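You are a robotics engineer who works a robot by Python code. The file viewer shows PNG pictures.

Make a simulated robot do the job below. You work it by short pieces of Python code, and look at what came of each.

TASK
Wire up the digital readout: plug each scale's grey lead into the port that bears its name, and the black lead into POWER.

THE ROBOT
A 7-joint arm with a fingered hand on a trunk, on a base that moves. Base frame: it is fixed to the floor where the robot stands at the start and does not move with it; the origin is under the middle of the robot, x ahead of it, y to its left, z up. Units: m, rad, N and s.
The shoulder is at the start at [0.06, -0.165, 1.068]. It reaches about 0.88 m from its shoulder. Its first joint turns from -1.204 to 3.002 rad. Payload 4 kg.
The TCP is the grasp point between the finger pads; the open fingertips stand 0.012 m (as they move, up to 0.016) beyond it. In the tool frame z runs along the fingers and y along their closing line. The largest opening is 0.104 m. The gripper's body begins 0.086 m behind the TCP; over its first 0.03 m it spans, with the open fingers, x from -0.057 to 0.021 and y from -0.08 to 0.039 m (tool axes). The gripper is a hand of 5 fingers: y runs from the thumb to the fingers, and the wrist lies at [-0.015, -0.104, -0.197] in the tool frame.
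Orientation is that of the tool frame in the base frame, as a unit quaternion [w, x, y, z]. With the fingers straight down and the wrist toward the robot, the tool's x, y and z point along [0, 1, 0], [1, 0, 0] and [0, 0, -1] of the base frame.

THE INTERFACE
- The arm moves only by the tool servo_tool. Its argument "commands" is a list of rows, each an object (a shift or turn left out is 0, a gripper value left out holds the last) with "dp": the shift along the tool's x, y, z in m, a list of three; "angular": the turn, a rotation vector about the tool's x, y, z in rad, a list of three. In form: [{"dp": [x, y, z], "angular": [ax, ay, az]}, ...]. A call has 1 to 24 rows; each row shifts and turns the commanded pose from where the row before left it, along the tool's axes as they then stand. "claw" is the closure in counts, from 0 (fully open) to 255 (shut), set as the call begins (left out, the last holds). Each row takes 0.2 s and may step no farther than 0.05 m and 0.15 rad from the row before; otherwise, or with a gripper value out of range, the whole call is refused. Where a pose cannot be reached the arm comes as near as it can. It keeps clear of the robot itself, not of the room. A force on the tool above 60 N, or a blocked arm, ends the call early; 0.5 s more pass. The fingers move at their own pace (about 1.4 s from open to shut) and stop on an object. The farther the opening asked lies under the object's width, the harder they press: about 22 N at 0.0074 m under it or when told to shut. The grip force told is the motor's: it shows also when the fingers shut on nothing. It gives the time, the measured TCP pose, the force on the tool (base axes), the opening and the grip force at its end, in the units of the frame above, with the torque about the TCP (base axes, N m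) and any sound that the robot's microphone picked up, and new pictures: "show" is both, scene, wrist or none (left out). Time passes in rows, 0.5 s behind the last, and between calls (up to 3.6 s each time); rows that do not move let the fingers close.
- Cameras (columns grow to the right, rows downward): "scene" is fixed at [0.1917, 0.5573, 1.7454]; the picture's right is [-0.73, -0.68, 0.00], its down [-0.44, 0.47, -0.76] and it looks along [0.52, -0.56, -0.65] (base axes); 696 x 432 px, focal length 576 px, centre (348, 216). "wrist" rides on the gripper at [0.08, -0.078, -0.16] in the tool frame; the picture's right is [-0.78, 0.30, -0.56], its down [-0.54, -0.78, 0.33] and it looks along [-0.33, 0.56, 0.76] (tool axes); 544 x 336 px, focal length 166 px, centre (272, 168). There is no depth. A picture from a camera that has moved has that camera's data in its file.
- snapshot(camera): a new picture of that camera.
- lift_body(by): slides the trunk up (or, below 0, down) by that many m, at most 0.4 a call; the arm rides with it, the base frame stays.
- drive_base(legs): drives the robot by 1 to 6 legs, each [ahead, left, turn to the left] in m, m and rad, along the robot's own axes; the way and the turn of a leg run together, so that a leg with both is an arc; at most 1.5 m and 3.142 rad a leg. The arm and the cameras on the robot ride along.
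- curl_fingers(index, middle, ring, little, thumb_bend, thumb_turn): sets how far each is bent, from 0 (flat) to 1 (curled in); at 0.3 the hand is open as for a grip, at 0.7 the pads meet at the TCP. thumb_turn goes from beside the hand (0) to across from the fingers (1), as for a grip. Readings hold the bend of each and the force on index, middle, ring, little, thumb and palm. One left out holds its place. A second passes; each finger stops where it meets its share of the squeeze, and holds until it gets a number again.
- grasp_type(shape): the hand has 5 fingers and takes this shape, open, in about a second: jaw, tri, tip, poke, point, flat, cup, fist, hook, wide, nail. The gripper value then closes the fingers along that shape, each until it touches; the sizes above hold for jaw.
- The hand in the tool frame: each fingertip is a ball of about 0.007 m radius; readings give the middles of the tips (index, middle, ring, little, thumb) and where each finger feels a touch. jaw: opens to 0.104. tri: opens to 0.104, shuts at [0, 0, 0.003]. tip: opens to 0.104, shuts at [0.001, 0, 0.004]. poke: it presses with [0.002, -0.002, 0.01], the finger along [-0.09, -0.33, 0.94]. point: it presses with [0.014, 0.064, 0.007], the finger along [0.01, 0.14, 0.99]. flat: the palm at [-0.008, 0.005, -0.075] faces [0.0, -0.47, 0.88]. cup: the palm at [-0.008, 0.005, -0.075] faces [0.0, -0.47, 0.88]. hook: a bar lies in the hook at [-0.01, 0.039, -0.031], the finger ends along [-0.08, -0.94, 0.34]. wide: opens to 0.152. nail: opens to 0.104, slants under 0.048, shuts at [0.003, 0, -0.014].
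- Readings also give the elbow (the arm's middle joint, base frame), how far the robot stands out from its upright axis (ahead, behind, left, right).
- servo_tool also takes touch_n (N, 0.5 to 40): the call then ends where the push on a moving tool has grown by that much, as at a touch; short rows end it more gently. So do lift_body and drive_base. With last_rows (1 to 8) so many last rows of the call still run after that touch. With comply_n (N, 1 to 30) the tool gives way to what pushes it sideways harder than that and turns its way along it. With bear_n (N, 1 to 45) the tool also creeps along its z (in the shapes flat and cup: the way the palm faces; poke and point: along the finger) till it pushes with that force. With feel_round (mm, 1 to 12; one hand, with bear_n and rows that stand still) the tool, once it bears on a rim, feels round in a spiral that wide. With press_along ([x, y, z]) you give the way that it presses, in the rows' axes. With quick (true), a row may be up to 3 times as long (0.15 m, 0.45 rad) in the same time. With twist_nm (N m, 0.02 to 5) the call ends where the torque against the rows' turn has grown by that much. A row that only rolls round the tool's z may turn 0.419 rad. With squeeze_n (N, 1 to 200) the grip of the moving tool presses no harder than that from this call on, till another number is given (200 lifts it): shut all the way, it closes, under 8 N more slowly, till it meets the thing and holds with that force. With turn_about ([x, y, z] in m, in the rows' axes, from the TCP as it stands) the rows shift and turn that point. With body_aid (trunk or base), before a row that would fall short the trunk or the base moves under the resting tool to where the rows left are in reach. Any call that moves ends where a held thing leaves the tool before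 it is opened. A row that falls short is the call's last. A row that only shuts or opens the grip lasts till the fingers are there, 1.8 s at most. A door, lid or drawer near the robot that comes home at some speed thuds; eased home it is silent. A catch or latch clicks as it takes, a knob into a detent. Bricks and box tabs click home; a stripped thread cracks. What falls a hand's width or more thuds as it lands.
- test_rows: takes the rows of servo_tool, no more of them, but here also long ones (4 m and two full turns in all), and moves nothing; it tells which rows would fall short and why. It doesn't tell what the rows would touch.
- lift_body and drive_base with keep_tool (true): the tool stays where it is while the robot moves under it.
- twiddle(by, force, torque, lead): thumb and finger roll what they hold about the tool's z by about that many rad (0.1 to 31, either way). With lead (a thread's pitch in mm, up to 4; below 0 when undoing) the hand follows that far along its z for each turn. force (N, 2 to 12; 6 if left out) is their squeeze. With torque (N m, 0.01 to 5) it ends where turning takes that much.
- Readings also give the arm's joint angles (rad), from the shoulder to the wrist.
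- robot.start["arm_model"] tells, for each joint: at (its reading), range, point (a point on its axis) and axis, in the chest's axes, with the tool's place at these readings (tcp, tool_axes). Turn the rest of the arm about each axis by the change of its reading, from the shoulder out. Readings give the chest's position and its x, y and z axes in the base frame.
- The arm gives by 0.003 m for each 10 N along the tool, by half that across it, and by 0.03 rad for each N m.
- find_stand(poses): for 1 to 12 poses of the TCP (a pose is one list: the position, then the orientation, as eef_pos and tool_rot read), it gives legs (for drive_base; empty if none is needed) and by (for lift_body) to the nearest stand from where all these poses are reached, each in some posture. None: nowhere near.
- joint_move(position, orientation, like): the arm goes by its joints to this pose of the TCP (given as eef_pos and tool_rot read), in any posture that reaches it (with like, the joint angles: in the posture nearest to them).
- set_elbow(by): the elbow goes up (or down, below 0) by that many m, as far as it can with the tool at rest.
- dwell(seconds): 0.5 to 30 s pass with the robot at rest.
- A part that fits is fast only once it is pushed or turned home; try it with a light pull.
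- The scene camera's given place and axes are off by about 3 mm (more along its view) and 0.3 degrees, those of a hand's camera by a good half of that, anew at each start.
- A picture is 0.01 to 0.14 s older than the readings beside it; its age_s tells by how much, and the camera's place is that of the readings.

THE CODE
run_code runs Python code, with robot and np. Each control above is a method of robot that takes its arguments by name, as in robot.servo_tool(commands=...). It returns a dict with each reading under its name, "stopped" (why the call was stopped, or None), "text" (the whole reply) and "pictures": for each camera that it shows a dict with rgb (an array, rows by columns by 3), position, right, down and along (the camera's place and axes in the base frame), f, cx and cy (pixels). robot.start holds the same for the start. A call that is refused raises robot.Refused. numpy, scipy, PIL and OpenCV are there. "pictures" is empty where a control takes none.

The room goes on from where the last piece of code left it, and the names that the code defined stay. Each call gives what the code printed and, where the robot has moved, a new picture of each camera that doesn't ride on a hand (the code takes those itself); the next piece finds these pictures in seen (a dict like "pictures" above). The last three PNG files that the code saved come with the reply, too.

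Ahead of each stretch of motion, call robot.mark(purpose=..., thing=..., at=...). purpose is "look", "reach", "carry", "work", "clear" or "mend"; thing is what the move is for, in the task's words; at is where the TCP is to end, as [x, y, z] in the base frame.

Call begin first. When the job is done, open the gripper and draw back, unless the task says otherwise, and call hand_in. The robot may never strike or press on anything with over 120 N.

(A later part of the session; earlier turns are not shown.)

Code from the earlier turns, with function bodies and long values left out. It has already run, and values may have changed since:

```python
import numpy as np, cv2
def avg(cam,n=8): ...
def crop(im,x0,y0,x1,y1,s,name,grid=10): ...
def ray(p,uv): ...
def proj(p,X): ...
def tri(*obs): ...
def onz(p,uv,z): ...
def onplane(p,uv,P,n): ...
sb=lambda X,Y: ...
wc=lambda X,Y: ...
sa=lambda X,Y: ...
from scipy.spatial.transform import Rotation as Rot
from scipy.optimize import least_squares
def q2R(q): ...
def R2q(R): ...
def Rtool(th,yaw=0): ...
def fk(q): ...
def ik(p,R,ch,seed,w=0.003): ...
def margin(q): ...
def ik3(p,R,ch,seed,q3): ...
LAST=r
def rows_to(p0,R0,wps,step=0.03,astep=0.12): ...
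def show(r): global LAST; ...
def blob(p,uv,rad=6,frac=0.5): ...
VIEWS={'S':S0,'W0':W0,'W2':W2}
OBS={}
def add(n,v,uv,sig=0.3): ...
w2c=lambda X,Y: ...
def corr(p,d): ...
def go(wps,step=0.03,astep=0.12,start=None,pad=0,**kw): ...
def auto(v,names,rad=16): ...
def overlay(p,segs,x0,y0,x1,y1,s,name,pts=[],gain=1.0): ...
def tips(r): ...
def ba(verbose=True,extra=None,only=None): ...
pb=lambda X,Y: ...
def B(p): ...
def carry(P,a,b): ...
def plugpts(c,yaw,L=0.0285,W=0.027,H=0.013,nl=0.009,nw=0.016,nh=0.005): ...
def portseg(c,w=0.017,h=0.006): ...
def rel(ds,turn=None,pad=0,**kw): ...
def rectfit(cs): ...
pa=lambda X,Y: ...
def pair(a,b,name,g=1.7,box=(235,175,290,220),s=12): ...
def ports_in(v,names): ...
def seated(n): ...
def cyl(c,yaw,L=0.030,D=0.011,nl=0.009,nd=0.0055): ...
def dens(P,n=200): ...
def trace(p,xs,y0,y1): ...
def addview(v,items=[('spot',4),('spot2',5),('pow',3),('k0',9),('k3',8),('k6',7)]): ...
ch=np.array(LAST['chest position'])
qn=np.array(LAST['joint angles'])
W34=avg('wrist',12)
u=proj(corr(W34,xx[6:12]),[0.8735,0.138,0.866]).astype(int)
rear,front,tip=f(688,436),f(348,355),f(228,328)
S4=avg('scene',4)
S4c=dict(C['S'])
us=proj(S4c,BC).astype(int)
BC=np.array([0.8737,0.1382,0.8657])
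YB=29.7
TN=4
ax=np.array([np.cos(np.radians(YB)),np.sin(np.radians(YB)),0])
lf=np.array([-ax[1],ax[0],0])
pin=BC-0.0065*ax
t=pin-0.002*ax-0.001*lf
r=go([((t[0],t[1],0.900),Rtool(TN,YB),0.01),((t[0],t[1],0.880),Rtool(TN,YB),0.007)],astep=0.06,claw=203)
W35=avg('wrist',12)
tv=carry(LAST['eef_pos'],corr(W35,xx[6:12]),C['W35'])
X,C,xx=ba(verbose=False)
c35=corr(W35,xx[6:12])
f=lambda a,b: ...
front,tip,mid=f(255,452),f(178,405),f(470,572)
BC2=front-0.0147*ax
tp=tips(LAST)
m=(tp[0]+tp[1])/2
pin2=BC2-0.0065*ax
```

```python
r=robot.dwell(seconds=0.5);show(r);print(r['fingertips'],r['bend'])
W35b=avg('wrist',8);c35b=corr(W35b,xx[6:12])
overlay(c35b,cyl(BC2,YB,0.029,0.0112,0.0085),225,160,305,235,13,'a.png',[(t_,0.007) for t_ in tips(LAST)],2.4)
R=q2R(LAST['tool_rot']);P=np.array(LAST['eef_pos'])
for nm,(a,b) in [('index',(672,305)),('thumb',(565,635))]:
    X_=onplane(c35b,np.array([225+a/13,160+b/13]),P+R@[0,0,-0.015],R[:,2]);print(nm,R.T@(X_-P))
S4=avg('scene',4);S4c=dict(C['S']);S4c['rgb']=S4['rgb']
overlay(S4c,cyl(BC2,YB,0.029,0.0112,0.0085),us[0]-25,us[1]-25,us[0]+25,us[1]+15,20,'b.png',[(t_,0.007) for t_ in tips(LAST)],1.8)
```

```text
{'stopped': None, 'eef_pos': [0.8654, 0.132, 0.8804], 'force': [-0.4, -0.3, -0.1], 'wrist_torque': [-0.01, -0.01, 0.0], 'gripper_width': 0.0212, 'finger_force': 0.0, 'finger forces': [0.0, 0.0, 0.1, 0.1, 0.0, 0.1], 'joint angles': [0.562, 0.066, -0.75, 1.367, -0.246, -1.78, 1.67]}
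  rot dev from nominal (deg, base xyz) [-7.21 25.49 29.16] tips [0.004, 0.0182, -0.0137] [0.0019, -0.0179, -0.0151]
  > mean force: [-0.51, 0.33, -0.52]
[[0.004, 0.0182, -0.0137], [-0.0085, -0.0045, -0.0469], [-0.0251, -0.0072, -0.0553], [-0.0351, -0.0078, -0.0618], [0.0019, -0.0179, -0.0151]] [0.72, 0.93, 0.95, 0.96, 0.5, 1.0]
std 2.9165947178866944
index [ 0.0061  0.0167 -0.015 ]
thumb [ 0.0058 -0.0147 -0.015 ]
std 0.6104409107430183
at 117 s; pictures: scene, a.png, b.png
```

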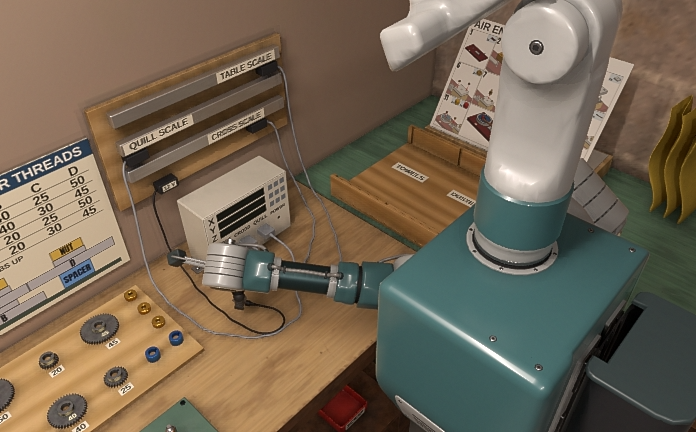

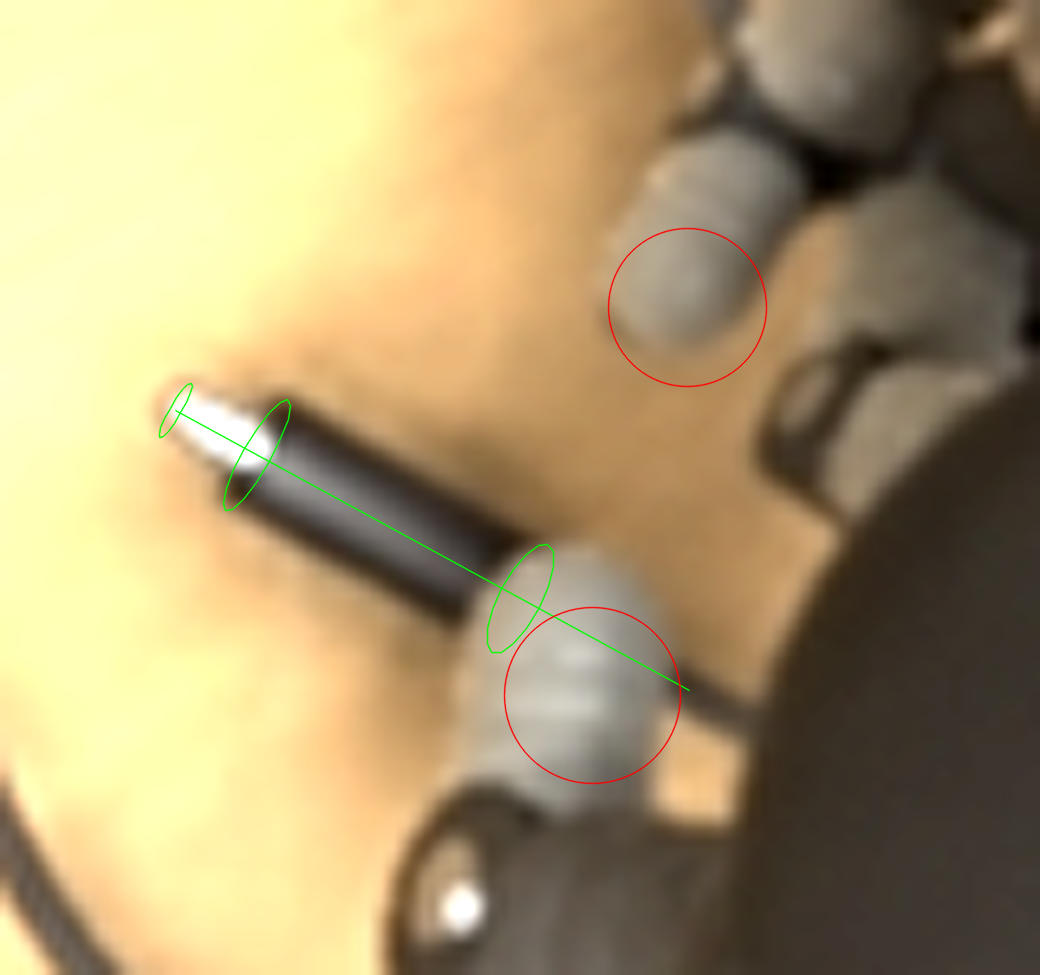

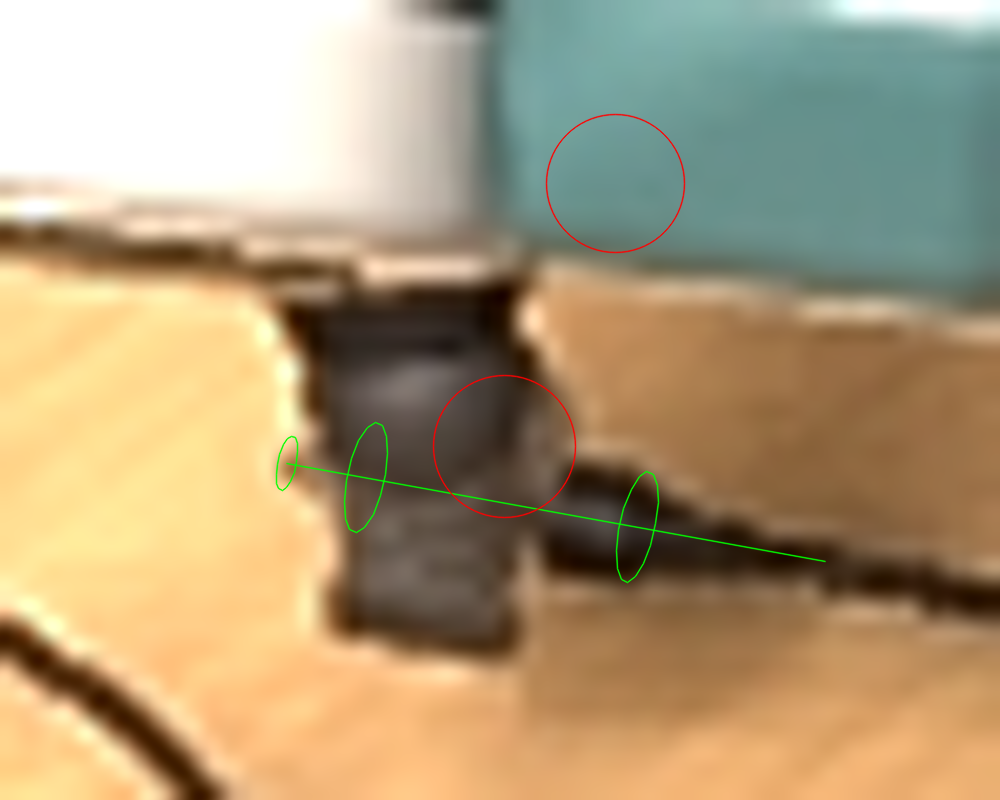

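```python
E=[]
for nm,(a,b) in [('index',(662,350)),('thumb',(578,543))]:
    X_=onplane(c35b,np.array([225+a/13,160+b/13]),P+R@[0,0,-0.013],R[:,2]);E.append(X_);print(nm,R.T@(X_-P))
m1=(E[0]+E[1])/2;tp=tips(LAST);m2=(tp[0]+tp[1])/2;m=(m1+m2)/2
da,dl=(pin2-m)@ax,(pin2-m)@lf;print(da,dl,(pin2-m1)@lf,(pin2-m2)@lf)
d=da*ax+dl*lf
r=rel([d+[0,0,-0.006],(0,0,-0.007),(0,0,-0.006)]+[(0,0,-0.0015)]*9,touch_n=3)
W36=avg('wrist',10);c36=corr(W36,xx[6:12])
print(tips(r))
overlay(c36,cyl(BC2,YB,0.029,0.0112,0.0085),235,160,305,225,15,'a.png',[],2.4)
```

```text
index [ 0.0046  0.0135 -0.013 ]
thumb [ 0.0063 -0.0063 -0.013 ]
0.0018136800502819418 0.002850813354610721 0.0045764518521421915 0.0011251748570792267
{'stopped': "stopped in row 12: the force on the tool changed by as much as was asked; the commanded pose now lies on the row's line, as far along as the tool got", 'eef_pos': [0.8678, 0.1364, 0.8537], 'force': [0.3, 1.0, 2.8], 'wrist_torque': [-0.02, -0.02, 0.0], 'gripper_width': 0.0208, 'finger_force': 0.1, 'finger forces': [1.0, 0.0, 0.1, 0.1, 1.3, 0.0], 'joint angles': [0.548, 0.045, -0.757, 1.285, -0.264, -1.707, 1.703]}
  rot dev from nominal (deg, base xyz) [-7.09 25.26 29.19] tips [0.0019, 0.0186, -0.0152] [0.0018, -0.0188, -0.0155]
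  > touch: [[0.0049, 0.0156, -0.0058], -, -, -, [-0.0012, -0.019, -0.0069]]
  > joints allow a turn about the tool's z of: [1.396, -3.665]
  > stopped in row 12: the force on the tool changed by as much as was asked; the commanded pose now lies on the row's line, as far along as the tool got
std 4.706200412490964
[array([0.8777, 0.1207, 0.8691]), array([0.859 , 0.1532, 0.8692])]
at 120 s; pictures: scene, a.png
```

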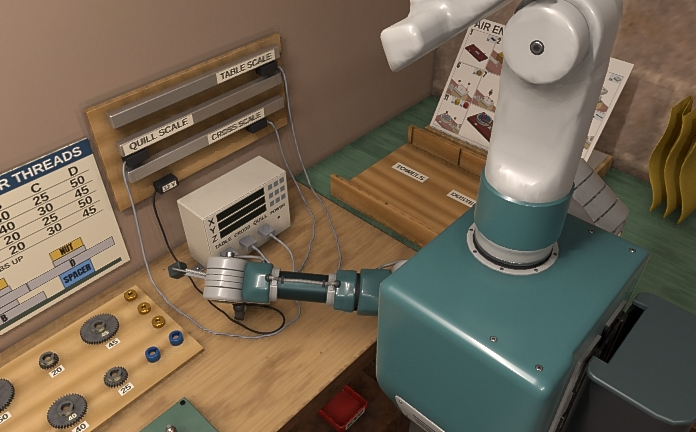

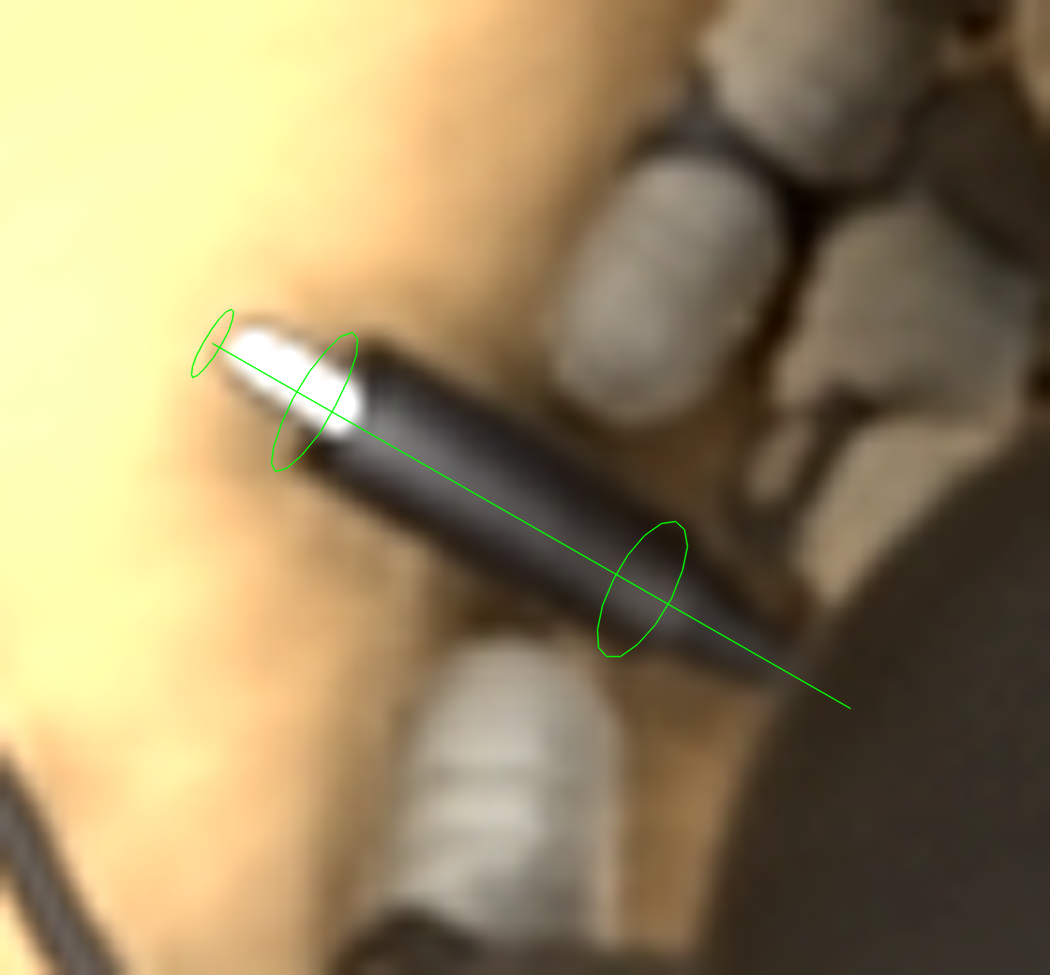

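```python
r=robot.servo_tool(commands=[{'dp':[0,0,0]}]*5,claw=255,squeeze_n=6,bear_n=3);show(r)
print(tips(r),r['fingertips'])
W37=avg('wrist',10);c37=corr(W37,xx[6:12])
pair(W36,W37,'a.png',g=2.4,box=(240,170,302,217))
```

```text
{'stopped': None, 'eef_pos': [0.8678, 0.1363, 0.8523], 'force': [-0.8, -0.5, 0.2], 'wrist_torque': [-0.02, -0.01, -0.01], 'gripper_width': 0.0082, 'finger_force': 6.1, 'finger forces': [6.0, 0.1, 0.0, 0.0, 5.1, 0.1], 'joint angles': [0.546, 0.045, -0.757, 1.283, -0.265, -1.707, 1.703]}
  rot dev from nominal (deg, base xyz) [-7.09 25.26 29.19] tips [0.0046, 0.0092, -0.0135] [0.0025, -0.0132, -0.0166]
  > mean force: [-0.02, -0.3, 2.11]
  > touch: [[0.0034, 0.0057, -0.0131], -, -, -, [0.0037, -0.0076, -0.0146]]
  > joints allow a turn about the tool's z of: [1.396, -3.665]
[array([0.8755, 0.1302, 0.8661]), array([0.8623, 0.1485, 0.869 ])] [[0.0046, 0.0092, -0.0135], [-0.0089, -0.004, -0.0529], [-0.0251, -0.0068, -0.0613], [-0.0363, -0.0072, -0.0671], [0.0025, -0.0132, -0.0166]]
std 3.6889808983827392
at 122 s; pictures: scene, a.png
```

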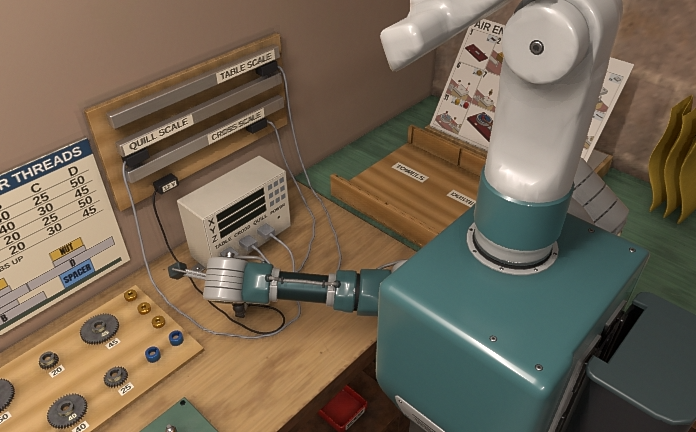

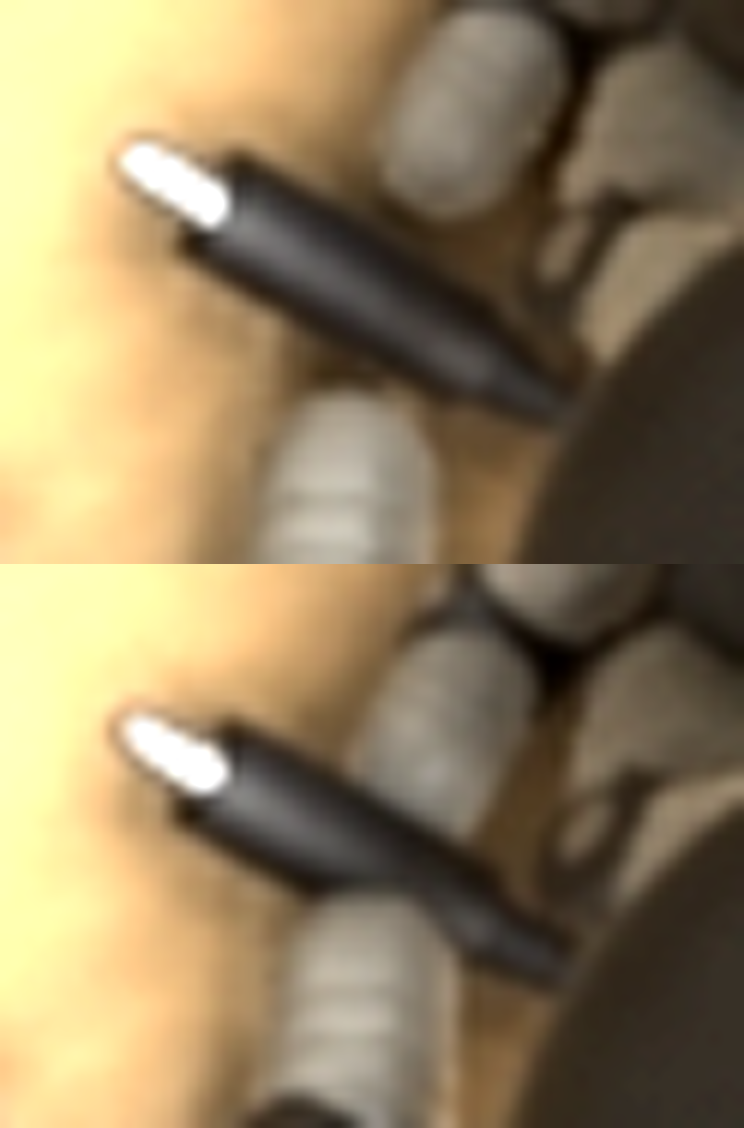

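```python
VIEWS['W37']=W37;G5=LAST
robot.mark(purpose='carry',thing="black lead",at=[0.953,-0.054,0.897])
r=rel([(0,0,0),(0,0,0.002),(0,0,0.006),(0,0,0.008),(0,0,0.008)],squeeze_n=14)
print(r['fingertips'])
W38=avg('wrist',10)
pair(W37,W38,'a.png',g=2.4,box=(240,170,302,217))
crop(W38['rgb'],0,0,544,336,2,'c.png',0)
```

```text
{'stopped': None, 'eef_pos': [0.868, 0.1361, 0.8755], 'force': [0.2, 0.0, 0.1], 'wrist_torque': [-0.03, -0.01, 0.01], 'gripper_width': 0.0053, 'finger_force': 14.4, 'finger forces': [12.7, 0.0, 0.1, 0.1, 12.7, 0.0], 'joint angles': [0.557, 0.051, -0.745, 1.346, -0.262, -1.766, 1.67]}
  rot dev from nominal (deg, base xyz) [-7.09 25.26 29.19] tips [0.004, 0.0082, -0.0141] [0.0019, -0.0126, -0.0165]
  > touch: [[0.0032, 0.0034, -0.0127], -, -, -, [0.0019, -0.0074, -0.0148]]
  > joints allow a turn about the tool's z of: [1.571, -3.84]
[[0.004, 0.0082, -0.0141], [-0.0094, -0.0028, -0.0581], [-0.0256, -0.0049, -0.0647], [-0.0372, -0.0055, -0.0695], [0.0019, -0.0126, -0.0165]]
std 5.017022879623361
at 123 s; pictures: scene, a.png, c.png
```

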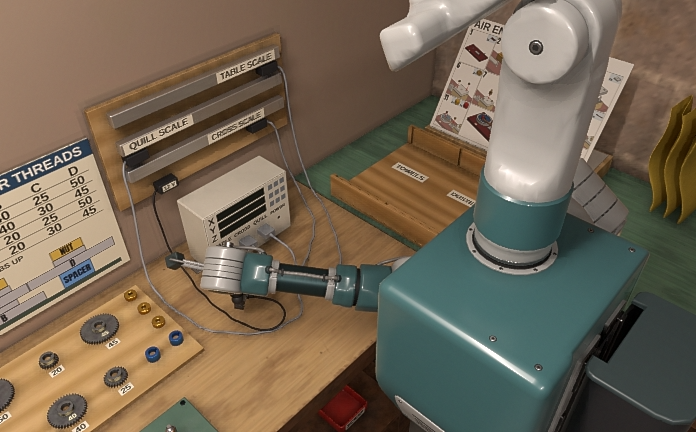

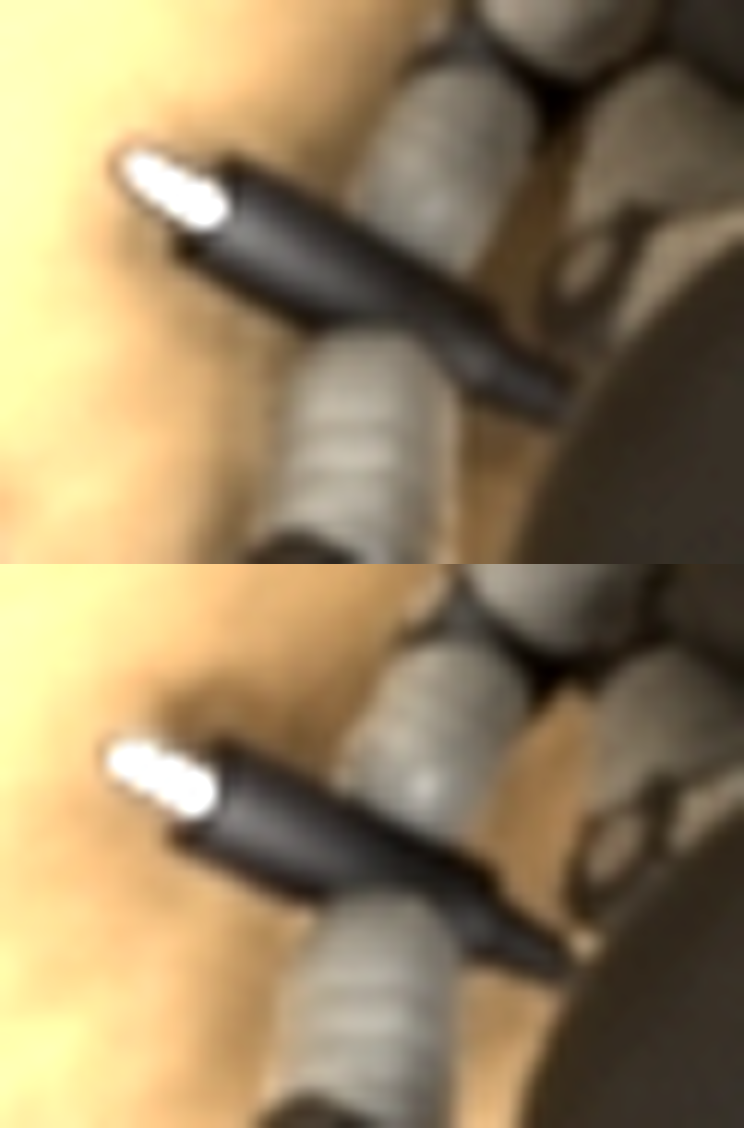

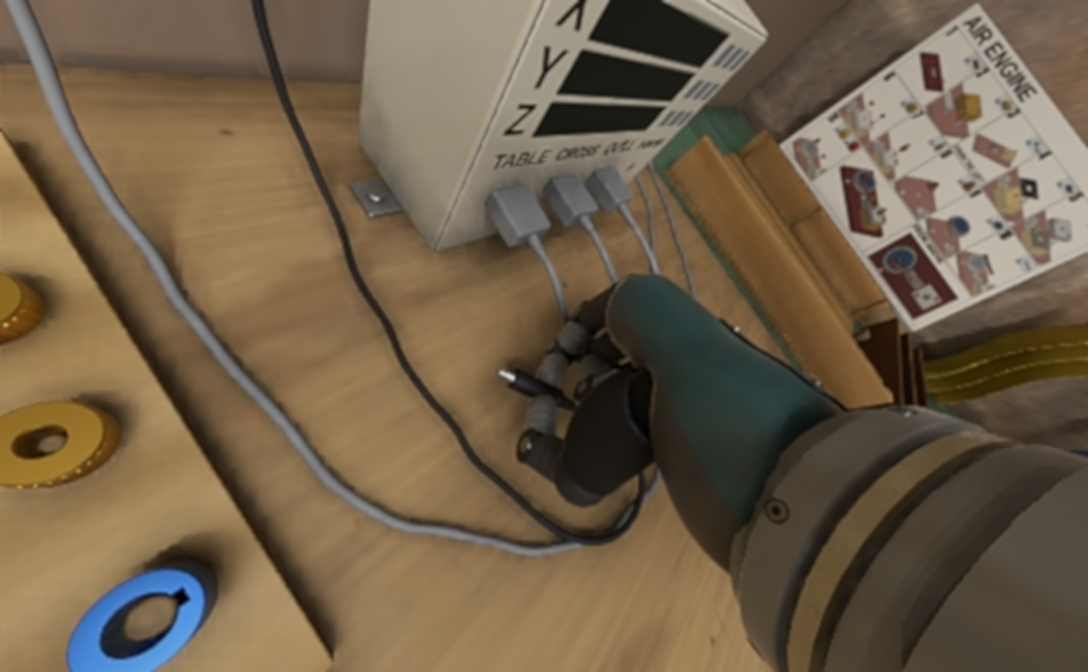

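```python
wps=[((0.872,0.128,0.905),Rtool(5,26),0.016),((0.882,0.06,0.918),Rtool(6,15),0.022),((0.893,-0.03,0.916),Rtool(6,0),0.022),((0.908,-0.053,0.902),Rtool(6,-4),0.015),((0.926,-0.0545,0.896),Rtool(6,-4),0.010)]
rows=rows_to(LAST['eef_pos'],q2R(LAST['tool_rot']),wps,0.02,0.07)
t=robot.test_rows(commands=rows)['text'];print(len(rows),t)
assert 'every row is in reach' in t
r=robot.servo_tool(commands=rows);show(r);print(r['fingertips'])
W39=avg('wrist',16);VIEWS['W39']=W39
pair(W38,W39,'a.png',g=2.4,box=(240,170,302,217))
crop(W39['rgb'],0,0,544,336,2,'c.png',0)
S5=avg('scene',4);crop(S5['rgb'],220,150,330,260,9,'b.png',10)
```

```text
16 every row is in reach
fingertips at the last pose, as now bent (base frame): [[0.928, -0.063, 0.911], [0.911, -0.051, 0.953], [0.895, -0.047, 0.958], [0.882, -0.045, 0.962], [0.927, -0.043, 0.913]]
{'stopped': None, 'eef_pos': [0.9262, -0.0556, 0.8956], 'force': [-0.1, -0.3, 0.3], 'wrist_torque': [0.0, -0.01, -0.05], 'gripper_width': 0.0049, 'finger_force': 14.2, 'finger forces': [12.6, 0.0, 0.0, 0.0, 12.5, 0.0], 'joint angles': [0.716, 0.155, -0.426, 1.054, -0.265, -1.787, 1.852]}
  rot dev from nominal (deg, base xyz) [ 0.79 24.03 -3.85] tips [0.004, 0.0082, -0.0141] [0.0019, -0.0126, -0.0165]
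  > touch: [[0.0032, 0.0032, -0.0133], -, -, -, [0.0022, -0.0075, -0.0139]]
  > joints allow a turn about the tool's z of: [0.698, -3.491]
[[0.004, 0.0082, -0.0141], [-0.0094, -0.0028, -0.0581], [-0.0256, -0.0049, -0.0647], [-0.0372, -0.0055, -0.0695], [0.0019, -0.0126, -0.0165]]
std 5.4202317058540626
std 0.609649554056018
at 127 s; pictures: scene, a.png, c.png, b.png
```

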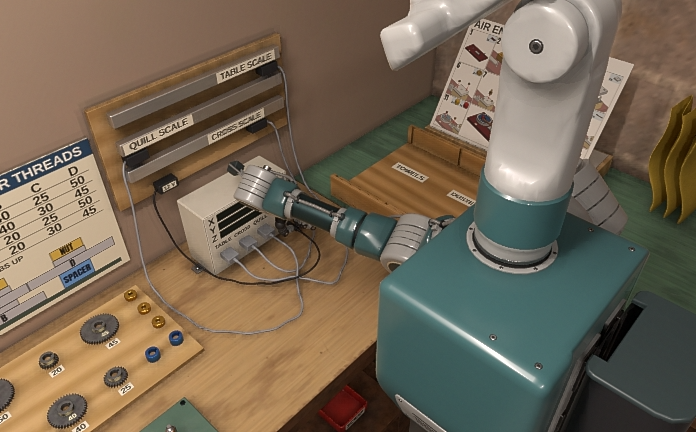

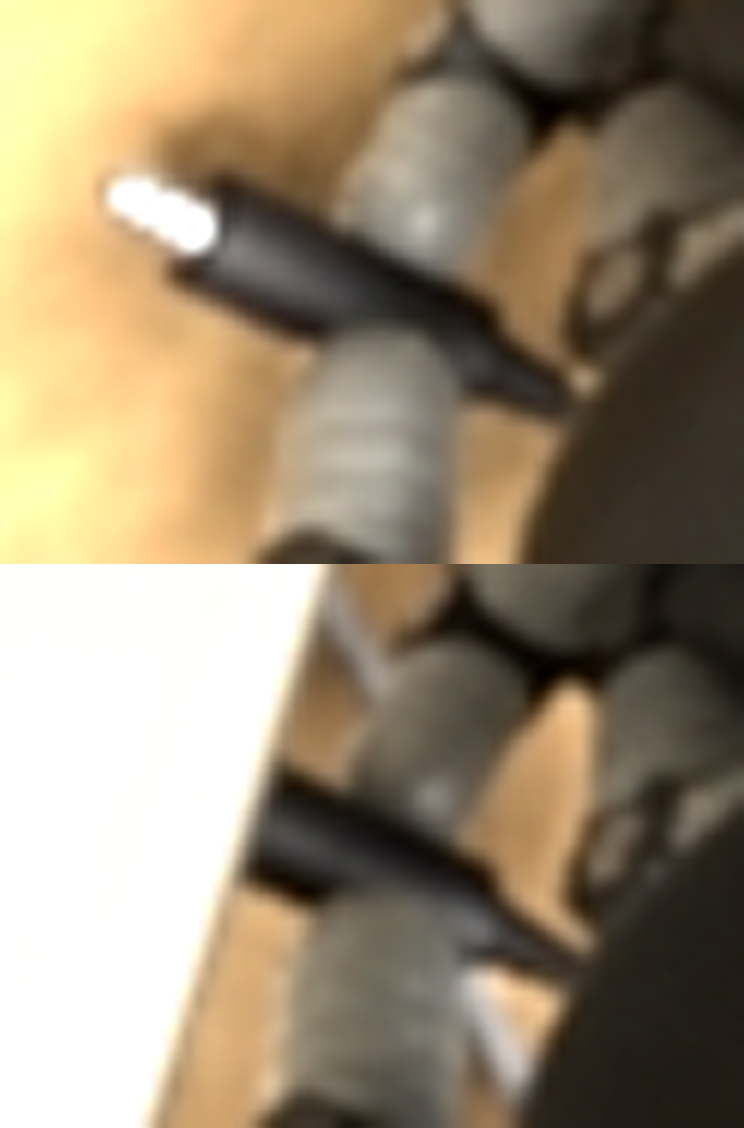

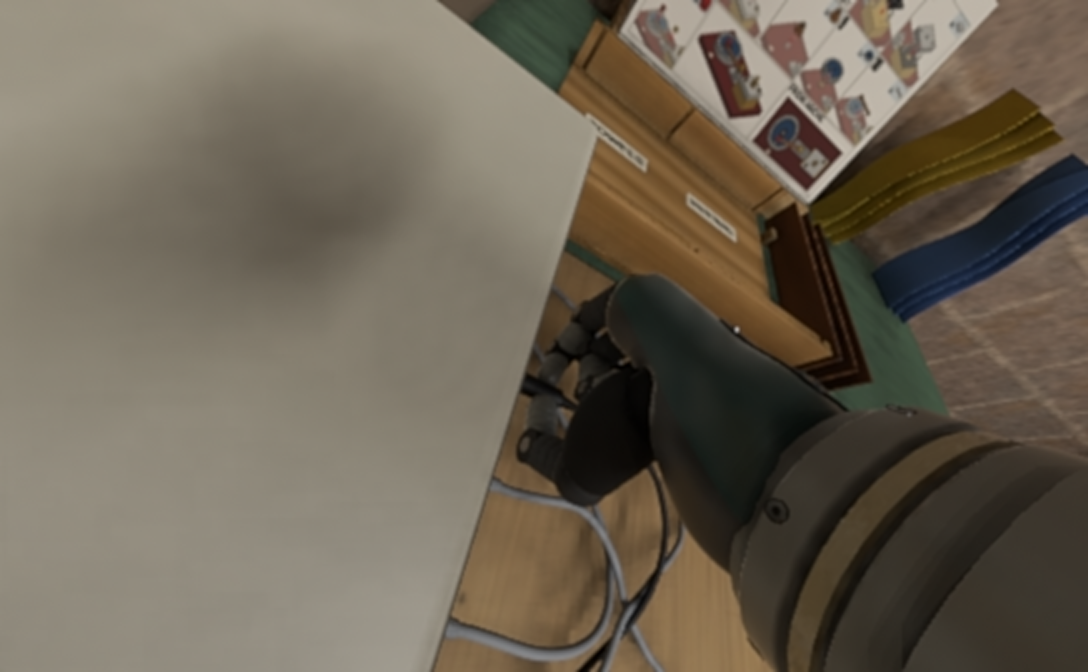

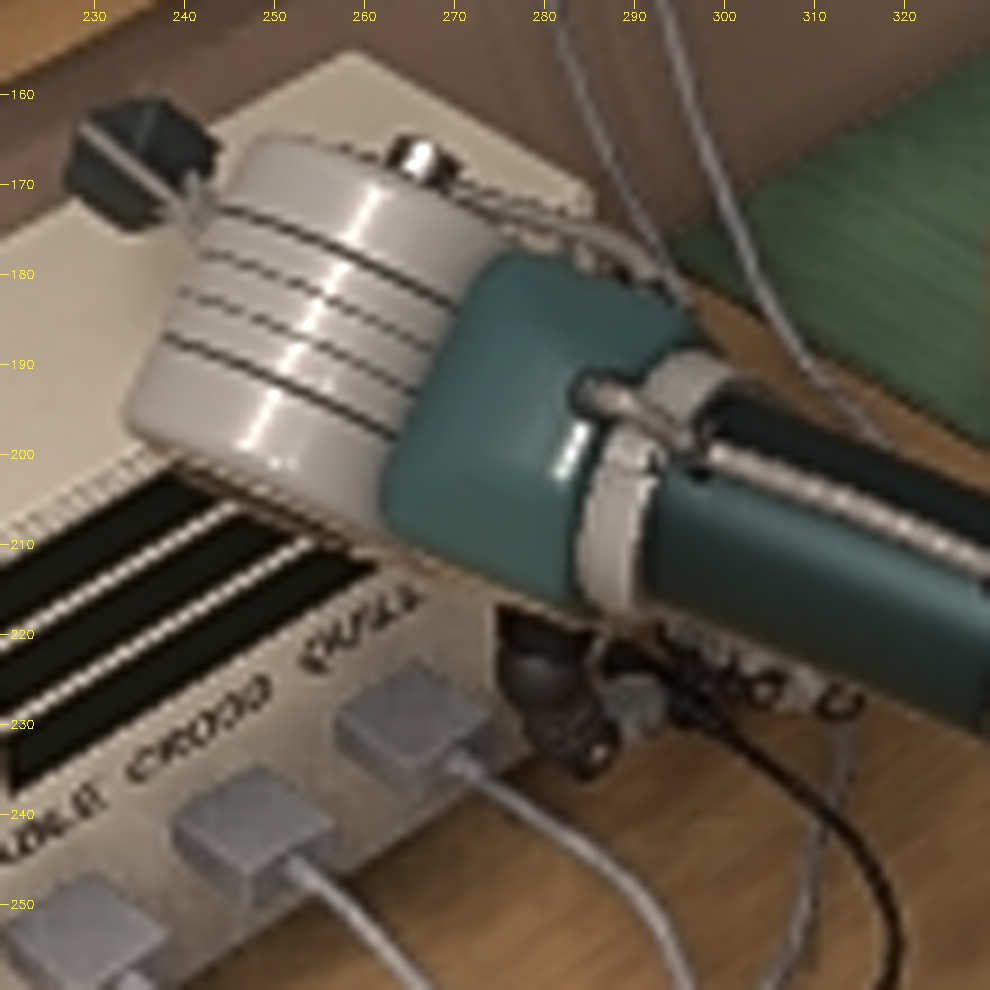

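```python
c39=corr(W39,xx[6:12]);S5c=dict(C['S']);S5c['rgb']=S5['rgb']
P=np.array(LAST['eef_pos']);R=q2R(LAST['tool_rot'])
crop(np.clip(W39['rgb']*2.5,0,255).astype(np.uint8),235,160,325,265,10,'a.png',5)
crop(np.clip(S5['rgb']*1.8,0,255).astype(np.uint8),265,205,315,245,22,'b.png',5)
rv=tri((c39,np.array([263.5,224.5])),(S5c,np.array([220+597/9,150+752/9])));print(rv,R.T@(rv[0]-P))
def Rhand(th,yaw,roll): return Rot.from_euler('x',roll,degrees=True).as_matrix()@Rtool(th,yaw)
ch=np.array(LAST['chest position']);qn=np.array(LAST['joint angles'])
for roll in (0,15,25,35):
  for x in (0.926,0.956):
    out=[]
    for q3 in (-0.1,-0.4,-0.7,-1.0):
        q,e,el=ik3(np.array([x,-0.05,0.897]),Rhand(7,-4,roll),ch,qn,q3);out.append((margin(q).round(2),q.round(2).tolist(),round(e,4)))
    print(roll,x,out[1],out[2])
```

```text
(array([ 0.9263, -0.027 ,  0.9079]), [array([ 1.76, -2.22]), array([-1.05,  0.72])]) [-0.0006 -0.0285 -0.0124]
0 0.926 (np.float64(0.23), [0.7, 0.13, -0.4, 1.06, -0.31, -1.78, 1.85], np.float64(0.0)) (np.float64(0.21), [0.78, 0.27, -0.7, 1.06, 0.01, -1.8, 2.02], np.float64(0.0))
0 0.956 (np.float64(0.32), [0.81, 0.09, -0.4, 0.86, -0.31, -1.69, 1.87], np.float64(0.0)) (np.float64(0.3), [0.87, 0.2, -0.7, 0.86, -0.0, -1.71, 2.0], np.float64(0.0))
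15 0.926 (np.float64(0.26), [0.71, 0.25, -0.4, 1.12, 0.04, -1.75, 1.86], np.float64(0.0)) (np.float64(0.29), [0.8, 0.39, -0.7, 1.12, 0.34, -1.72, 2.03], np.float64(0.0))
15 0.956 (np.float64(0.34), [0.81, 0.2, -0.4, 0.93, 0.03, -1.67, 1.84], np.float64(0.0)) (np.float64(0.36), [0.88, 0.32, -0.7, 0.93, 0.32, -1.64, 1.98], np.float64(0.0))
25 0.926 (np.float64(0.3), [0.71, 0.32, -0.4, 1.13, 0.28, -1.71, 1.86], np.float64(0.0)) (np.float64(0.37), [0.8, 0.46, -0.7, 1.13, 0.55, -1.64, 2.02], np.float64(0.0))
25 0.956 (np.float64(0.38), [0.81, 0.27, -0.4, 0.93, 0.25, -1.63, 1.82], np.float64(0.0)) (np.float64(0.43), [0.89, 0.38, -0.7, 0.93, 0.52, -1.58, 1.95], np.float64(0.0))
35 0.926 (np.float64(0.36), [0.72, 0.39, -0.4, 1.1, 0.5, -1.65, 1.84], np.float64(0.0)) (np.float64(0.46), [0.81, 0.52, -0.7, 1.1, 0.76, -1.55, 1.97], np.float64(0.0))
35 0.956 (np.float64(0.42), [0.83, 0.33, -0.4, 0.9, 0.46, -1.58, 1.78], np.float64(0.0)) (np.float64(0.5), [0.9, 0.44, -0.7, 0.9, 0.73, -1.51, 1.89], np.float64(0.0))
at 127 s; pictures: a.png, b.png
```

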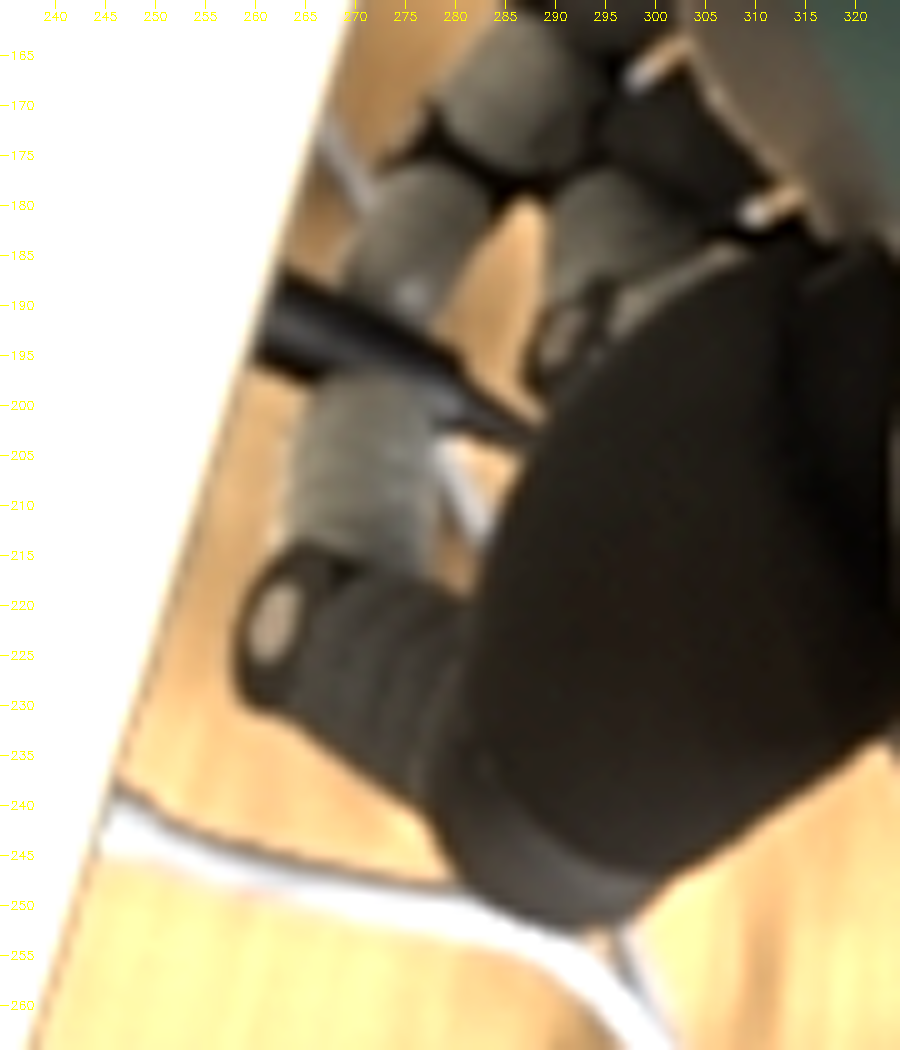

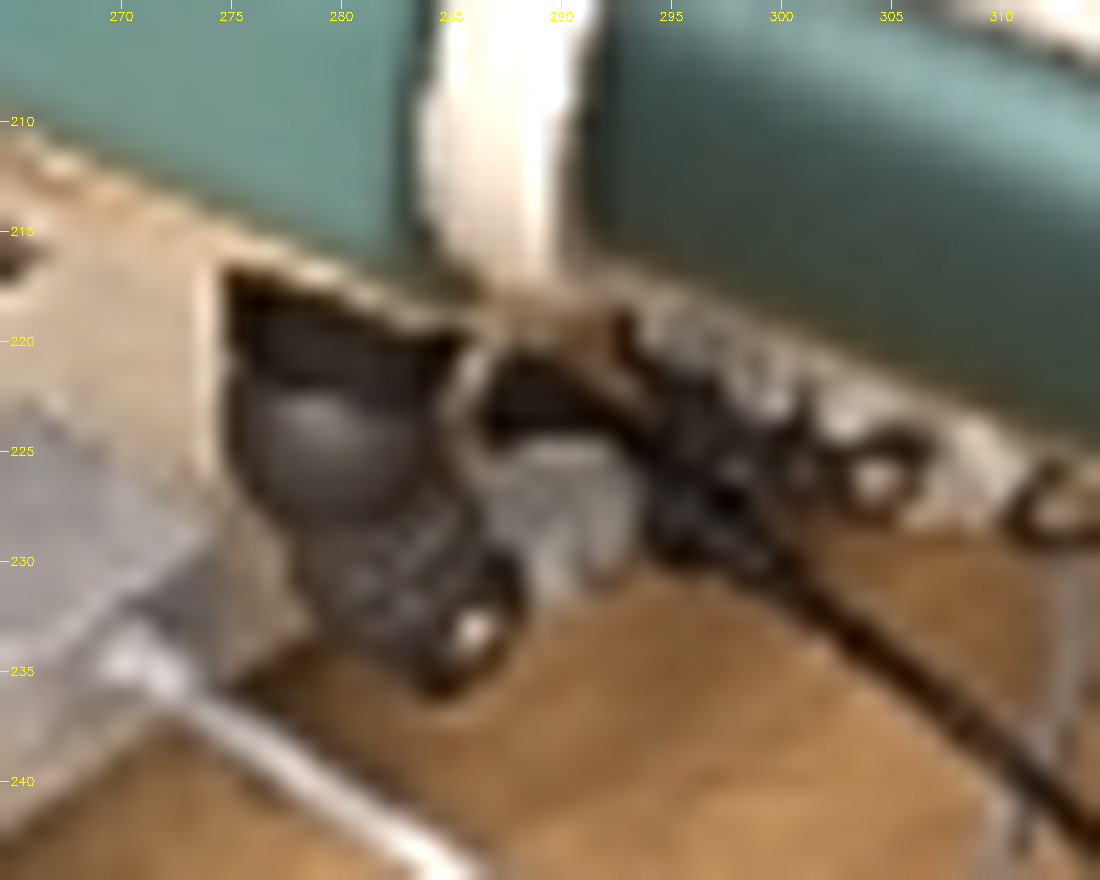

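```python
def f(x):
    J=np.array([0.002,x[0],x[1]]);w=np.array([x[2],0,0])
    return np.r_[proj(c39,P+R@(J+w))-[262.4,222.5],proj(S5c,P+R@(J-w))-[265+470/22,205+628/22]]
s=least_squares(f,[-0.035,-0.02,0.008]);print('IP joint y,z,halfwidth',s.x,s.fun)
# barrel in the hand: from the level pose on the bench (W37), and now
def plug_tool(c,Pp,Rr,rear_uv,front_uv,tip_uv,zt):
    return [Rr.T@(onplane(c,np.array(u_),Pp+Rr@zt,n)-Pp) for u_,n in [(rear_uv,NN),(front_uv,NN),(tip_uv,NN)]]
P37=np.array(G5['eef_pos']);R37=q2R(G5['tool_rot']);c37=corr(W37,xx[6:12])
g=lambda a,b:np.array([240+a/12,170+b/12])
pts=[R37.T@(onz(c37,g(*u_),0.8657)-P37) for u_ in [(478,362),(212,212),(122,158)]];print('on bench, tool frame',pts)
def show_tool(W,c,Pp,Rr,cen,dirv,name,box=(240,170,302,217),gain=2.4):
    dirv=dirv/np.linalg.norm(dirv);a=np.cross(dirv,[0,0,1]);a/=np.linalg.norm(a);b=np.cross(dirv,a);segs=[]
    for x_,dd in [(-0.0147,0.0112),(0.0147,0.0112),(0.0237,0.0055),(-0.025,0.0045)]:
        q=[Pp+Rr@(cen+dirv*x_+dd/2*(np.cos(t)*a+np.sin(t)*b)) for t in np.linspace(0,2*np.pi,17)];segs+=list(zip(q[:-1],q[1:]))
    segs.append((Pp+Rr@(cen-0.03*dirv),Pp+Rr@(cen+0.0237*dirv)))
    overlay(c,segs,*box,int(900/(box[2]-box[0])),name,gain=gain)
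cen37=(pts[0]+pts[1])/2;dir37=pts[2]-pts[0];dir37/=np.linalg.norm(dir37);print(cen37,dir37)
show_tool(W37,c37,P37,R37,cen37,dir37,'a.png')
nrm=R37.T@np.array([0,0,1.])
c38=corr(W38,xx[6:12]);P38=np.array([0.868,0.1361,0.8755]);R38=R37
pts8=[R38.T@(onplane(c38,g(*u_),P38+R38@cen37,R38@nrm)-P38) for u_ in [(482,355),(202,238),(108,190)]];print('lifted',pts8)
cen38=(pts8[0]+pts8[1])/2;dir38=pts8[2]-pts8[0];dir38/=np.linalg.norm(dir38);print(cen38,dir38,np.linalg.norm(pts8[2]-pts8[0]),np.linalg.norm(pts[2]-pts[0]))
show_tool(W38,c38,P38,R38,cen38,dir38,'b.png')
show_tool(W39,c39,P,R,cen38,dir38,'c.png',gain=3)
```

```text
IP joint y,z,halfwidth [-0.0324 -0.0209  0.0054] [-0.3625 -0.6488 -1.6949 -0.4045]
on bench, tool frame [array([-0.0082,  0.0009, -0.014 ]), array([ 0.0211,  0.0007, -0.0119]), array([ 0.0305,  0.0009, -0.0113])]
[ 0.0064  0.0008 -0.013 ] [0.9975 0.0018 0.0707]
lifted [array([-0.0081,  0.0013, -0.014 ]), array([ 0.0215, -0.0024, -0.0119]), array([ 0.031 , -0.0028, -0.0113])]
[ 0.0067 -0.0005 -0.013 ] [ 0.9919 -0.1062  0.0696] 0.039404618809755605 0.03889120366600128
at 127 s; pictures: a.png, b.png, c.png
```

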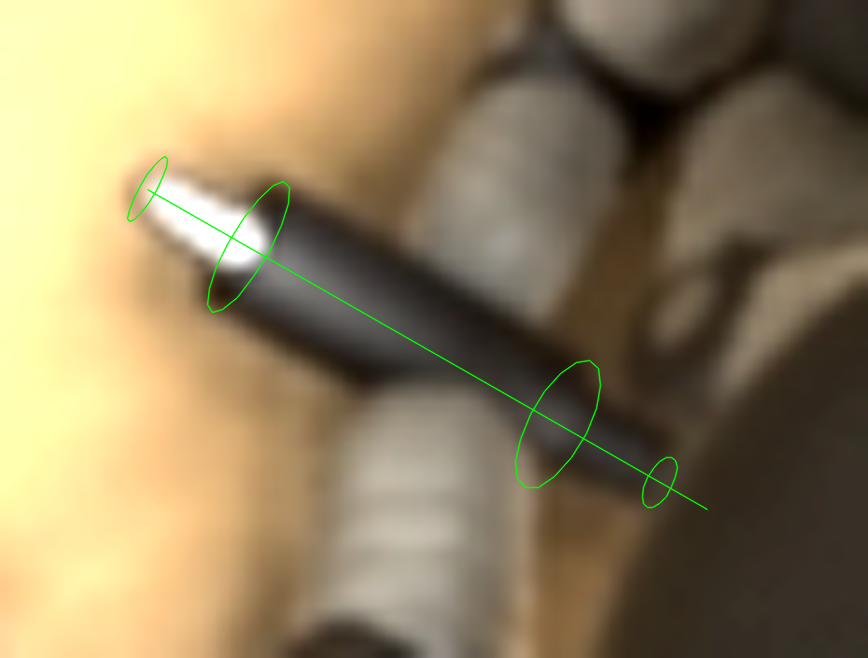

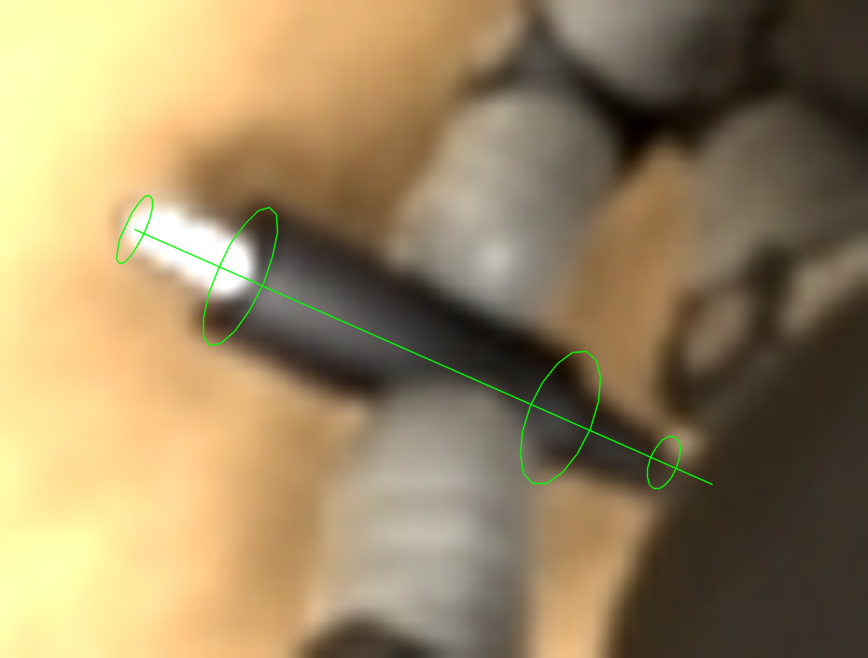

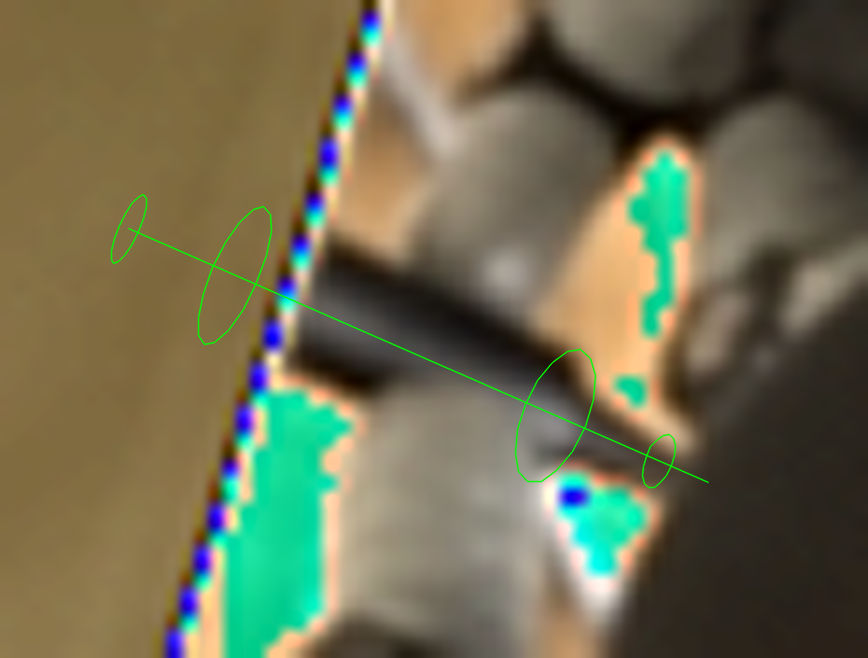

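```python
for x_ in (1.06,1.07,1.08): print('cross head',onplane(C['S'],np.array([80+890/5,20+540/5]),np.array([x_,0,0]),np.array([1.,0,0])))
cenT=np.array([0.0067,-0.0023,-0.013]);dirT=np.array([0.991,-0.112,0.07]);dirT/=np.linalg.norm(dirT);noseT=cenT+0.0237*dirT
PORT=np.array([0.977,-0.0522,0.9099])
R0=Rtool(4,0);v=R0@dirT;axv=np.cross(v,[1,0,0]);Ral=Rot.from_rotvec(axv/np.linalg.norm(axv)*np.arccos(v[0])).as_matrix()
RP=Rot.from_euler('y',-1.5,degrees=True).as_matrix()@Rot.from_euler('x',22,degrees=True).as_matrix()@Ral@R0
print(RP@dirT,'nose now',P+R@noseT)
tcp=PORT-[0.012,0,0]-RP@noseT;print(tcp,'camera at seat',tcp+[0.021,0,0]+RP@[0.08,-0.078,-0.16],'IP',tcp+RP@[0.002,-0.034,-0.021])
rows=rows_to(P,R,[(tcp,RP)],0.01,0.06)
t=robot.test_rows(commands=rows)['text'];print(len(rows),t);assert 'every row is in reach' in t
r=robot.servo_tool(commands=rows);show(r)
P=np.array(LAST['eef_pos']);R=q2R(LAST['tool_rot']);print('nose',P+R@noseT,'dir',R@dirT)
W40=avg('wrist',12);c40=corr(W40,xx[6:12]);S6=avg('scene',4);S6c=dict(C['S']);S6c['rgb']=S6['rgb']
show_tool(W40,c40,P,R,cen38,dir38,'a.png',gain=2.5)
crop(np.clip(S6['rgb']*1.6,0,255).astype(np.uint8),255,195,315,245,18,'b.png',5)
crop(W40['rgb'],0,0,544,336,2,'c.png',0)
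```

```text
cross head [ 1.06   -0.0885  1.0922]
cross head [ 1.07   -0.096   1.0847]
cross head [ 1.08   -0.1034  1.0772]
[ 0.9997 -0.      0.0262] nose now [ 0.9553 -0.0526  0.91  ]
[ 0.9357 -0.0487  0.8961] camera at seat [ 1.0288 -0.0458  1.0774] IP [ 0.9391 -0.0253  0.9283]
7 every row is in reach
fingertips at the last pose, as now bent (base frame): [[0.937, -0.061, 0.907], [0.921, -0.065, 0.951], [0.905, -0.064, 0.958], [0.893, -0.063, 0.962], [0.937, -0.043, 0.916]]
{'stopped': None, 'eef_pos': [0.9351, -0.0479, 0.8966], 'force': [0.4, 0.1, -0.2], 'wrist_torque': [0.05, 0.03, -0.01], 'gripper_width': 0.0049, 'finger_force': 13.9, 'finger forces': [12.7, 0.0, 0.0, 0.1, 12.5, 0.0], 'joint angles': [0.74, 0.182, -0.215, 1.03, 0.009, -1.742, 1.758]}
  rot dev from nominal (deg, base xyz) [23.19 25.44 -1.13] tips [0.004, 0.0082, -0.0141] [0.0019, -0.0126, -0.0165]
  > touch: [[0.0036, 0.0034, -0.0139], -, -, -, [0.002, -0.0065, -0.0139]]
  > joints allow a turn about the tool's z of: [0.524, -2.967]
nose [ 0.9645 -0.0515  0.9104] dir [ 0.9997 -0.0032  0.0243]
std 4.228197256421282
std 0.6103218132652317
at 129 s; pictures: scene, a.png, b.png, c.png
```

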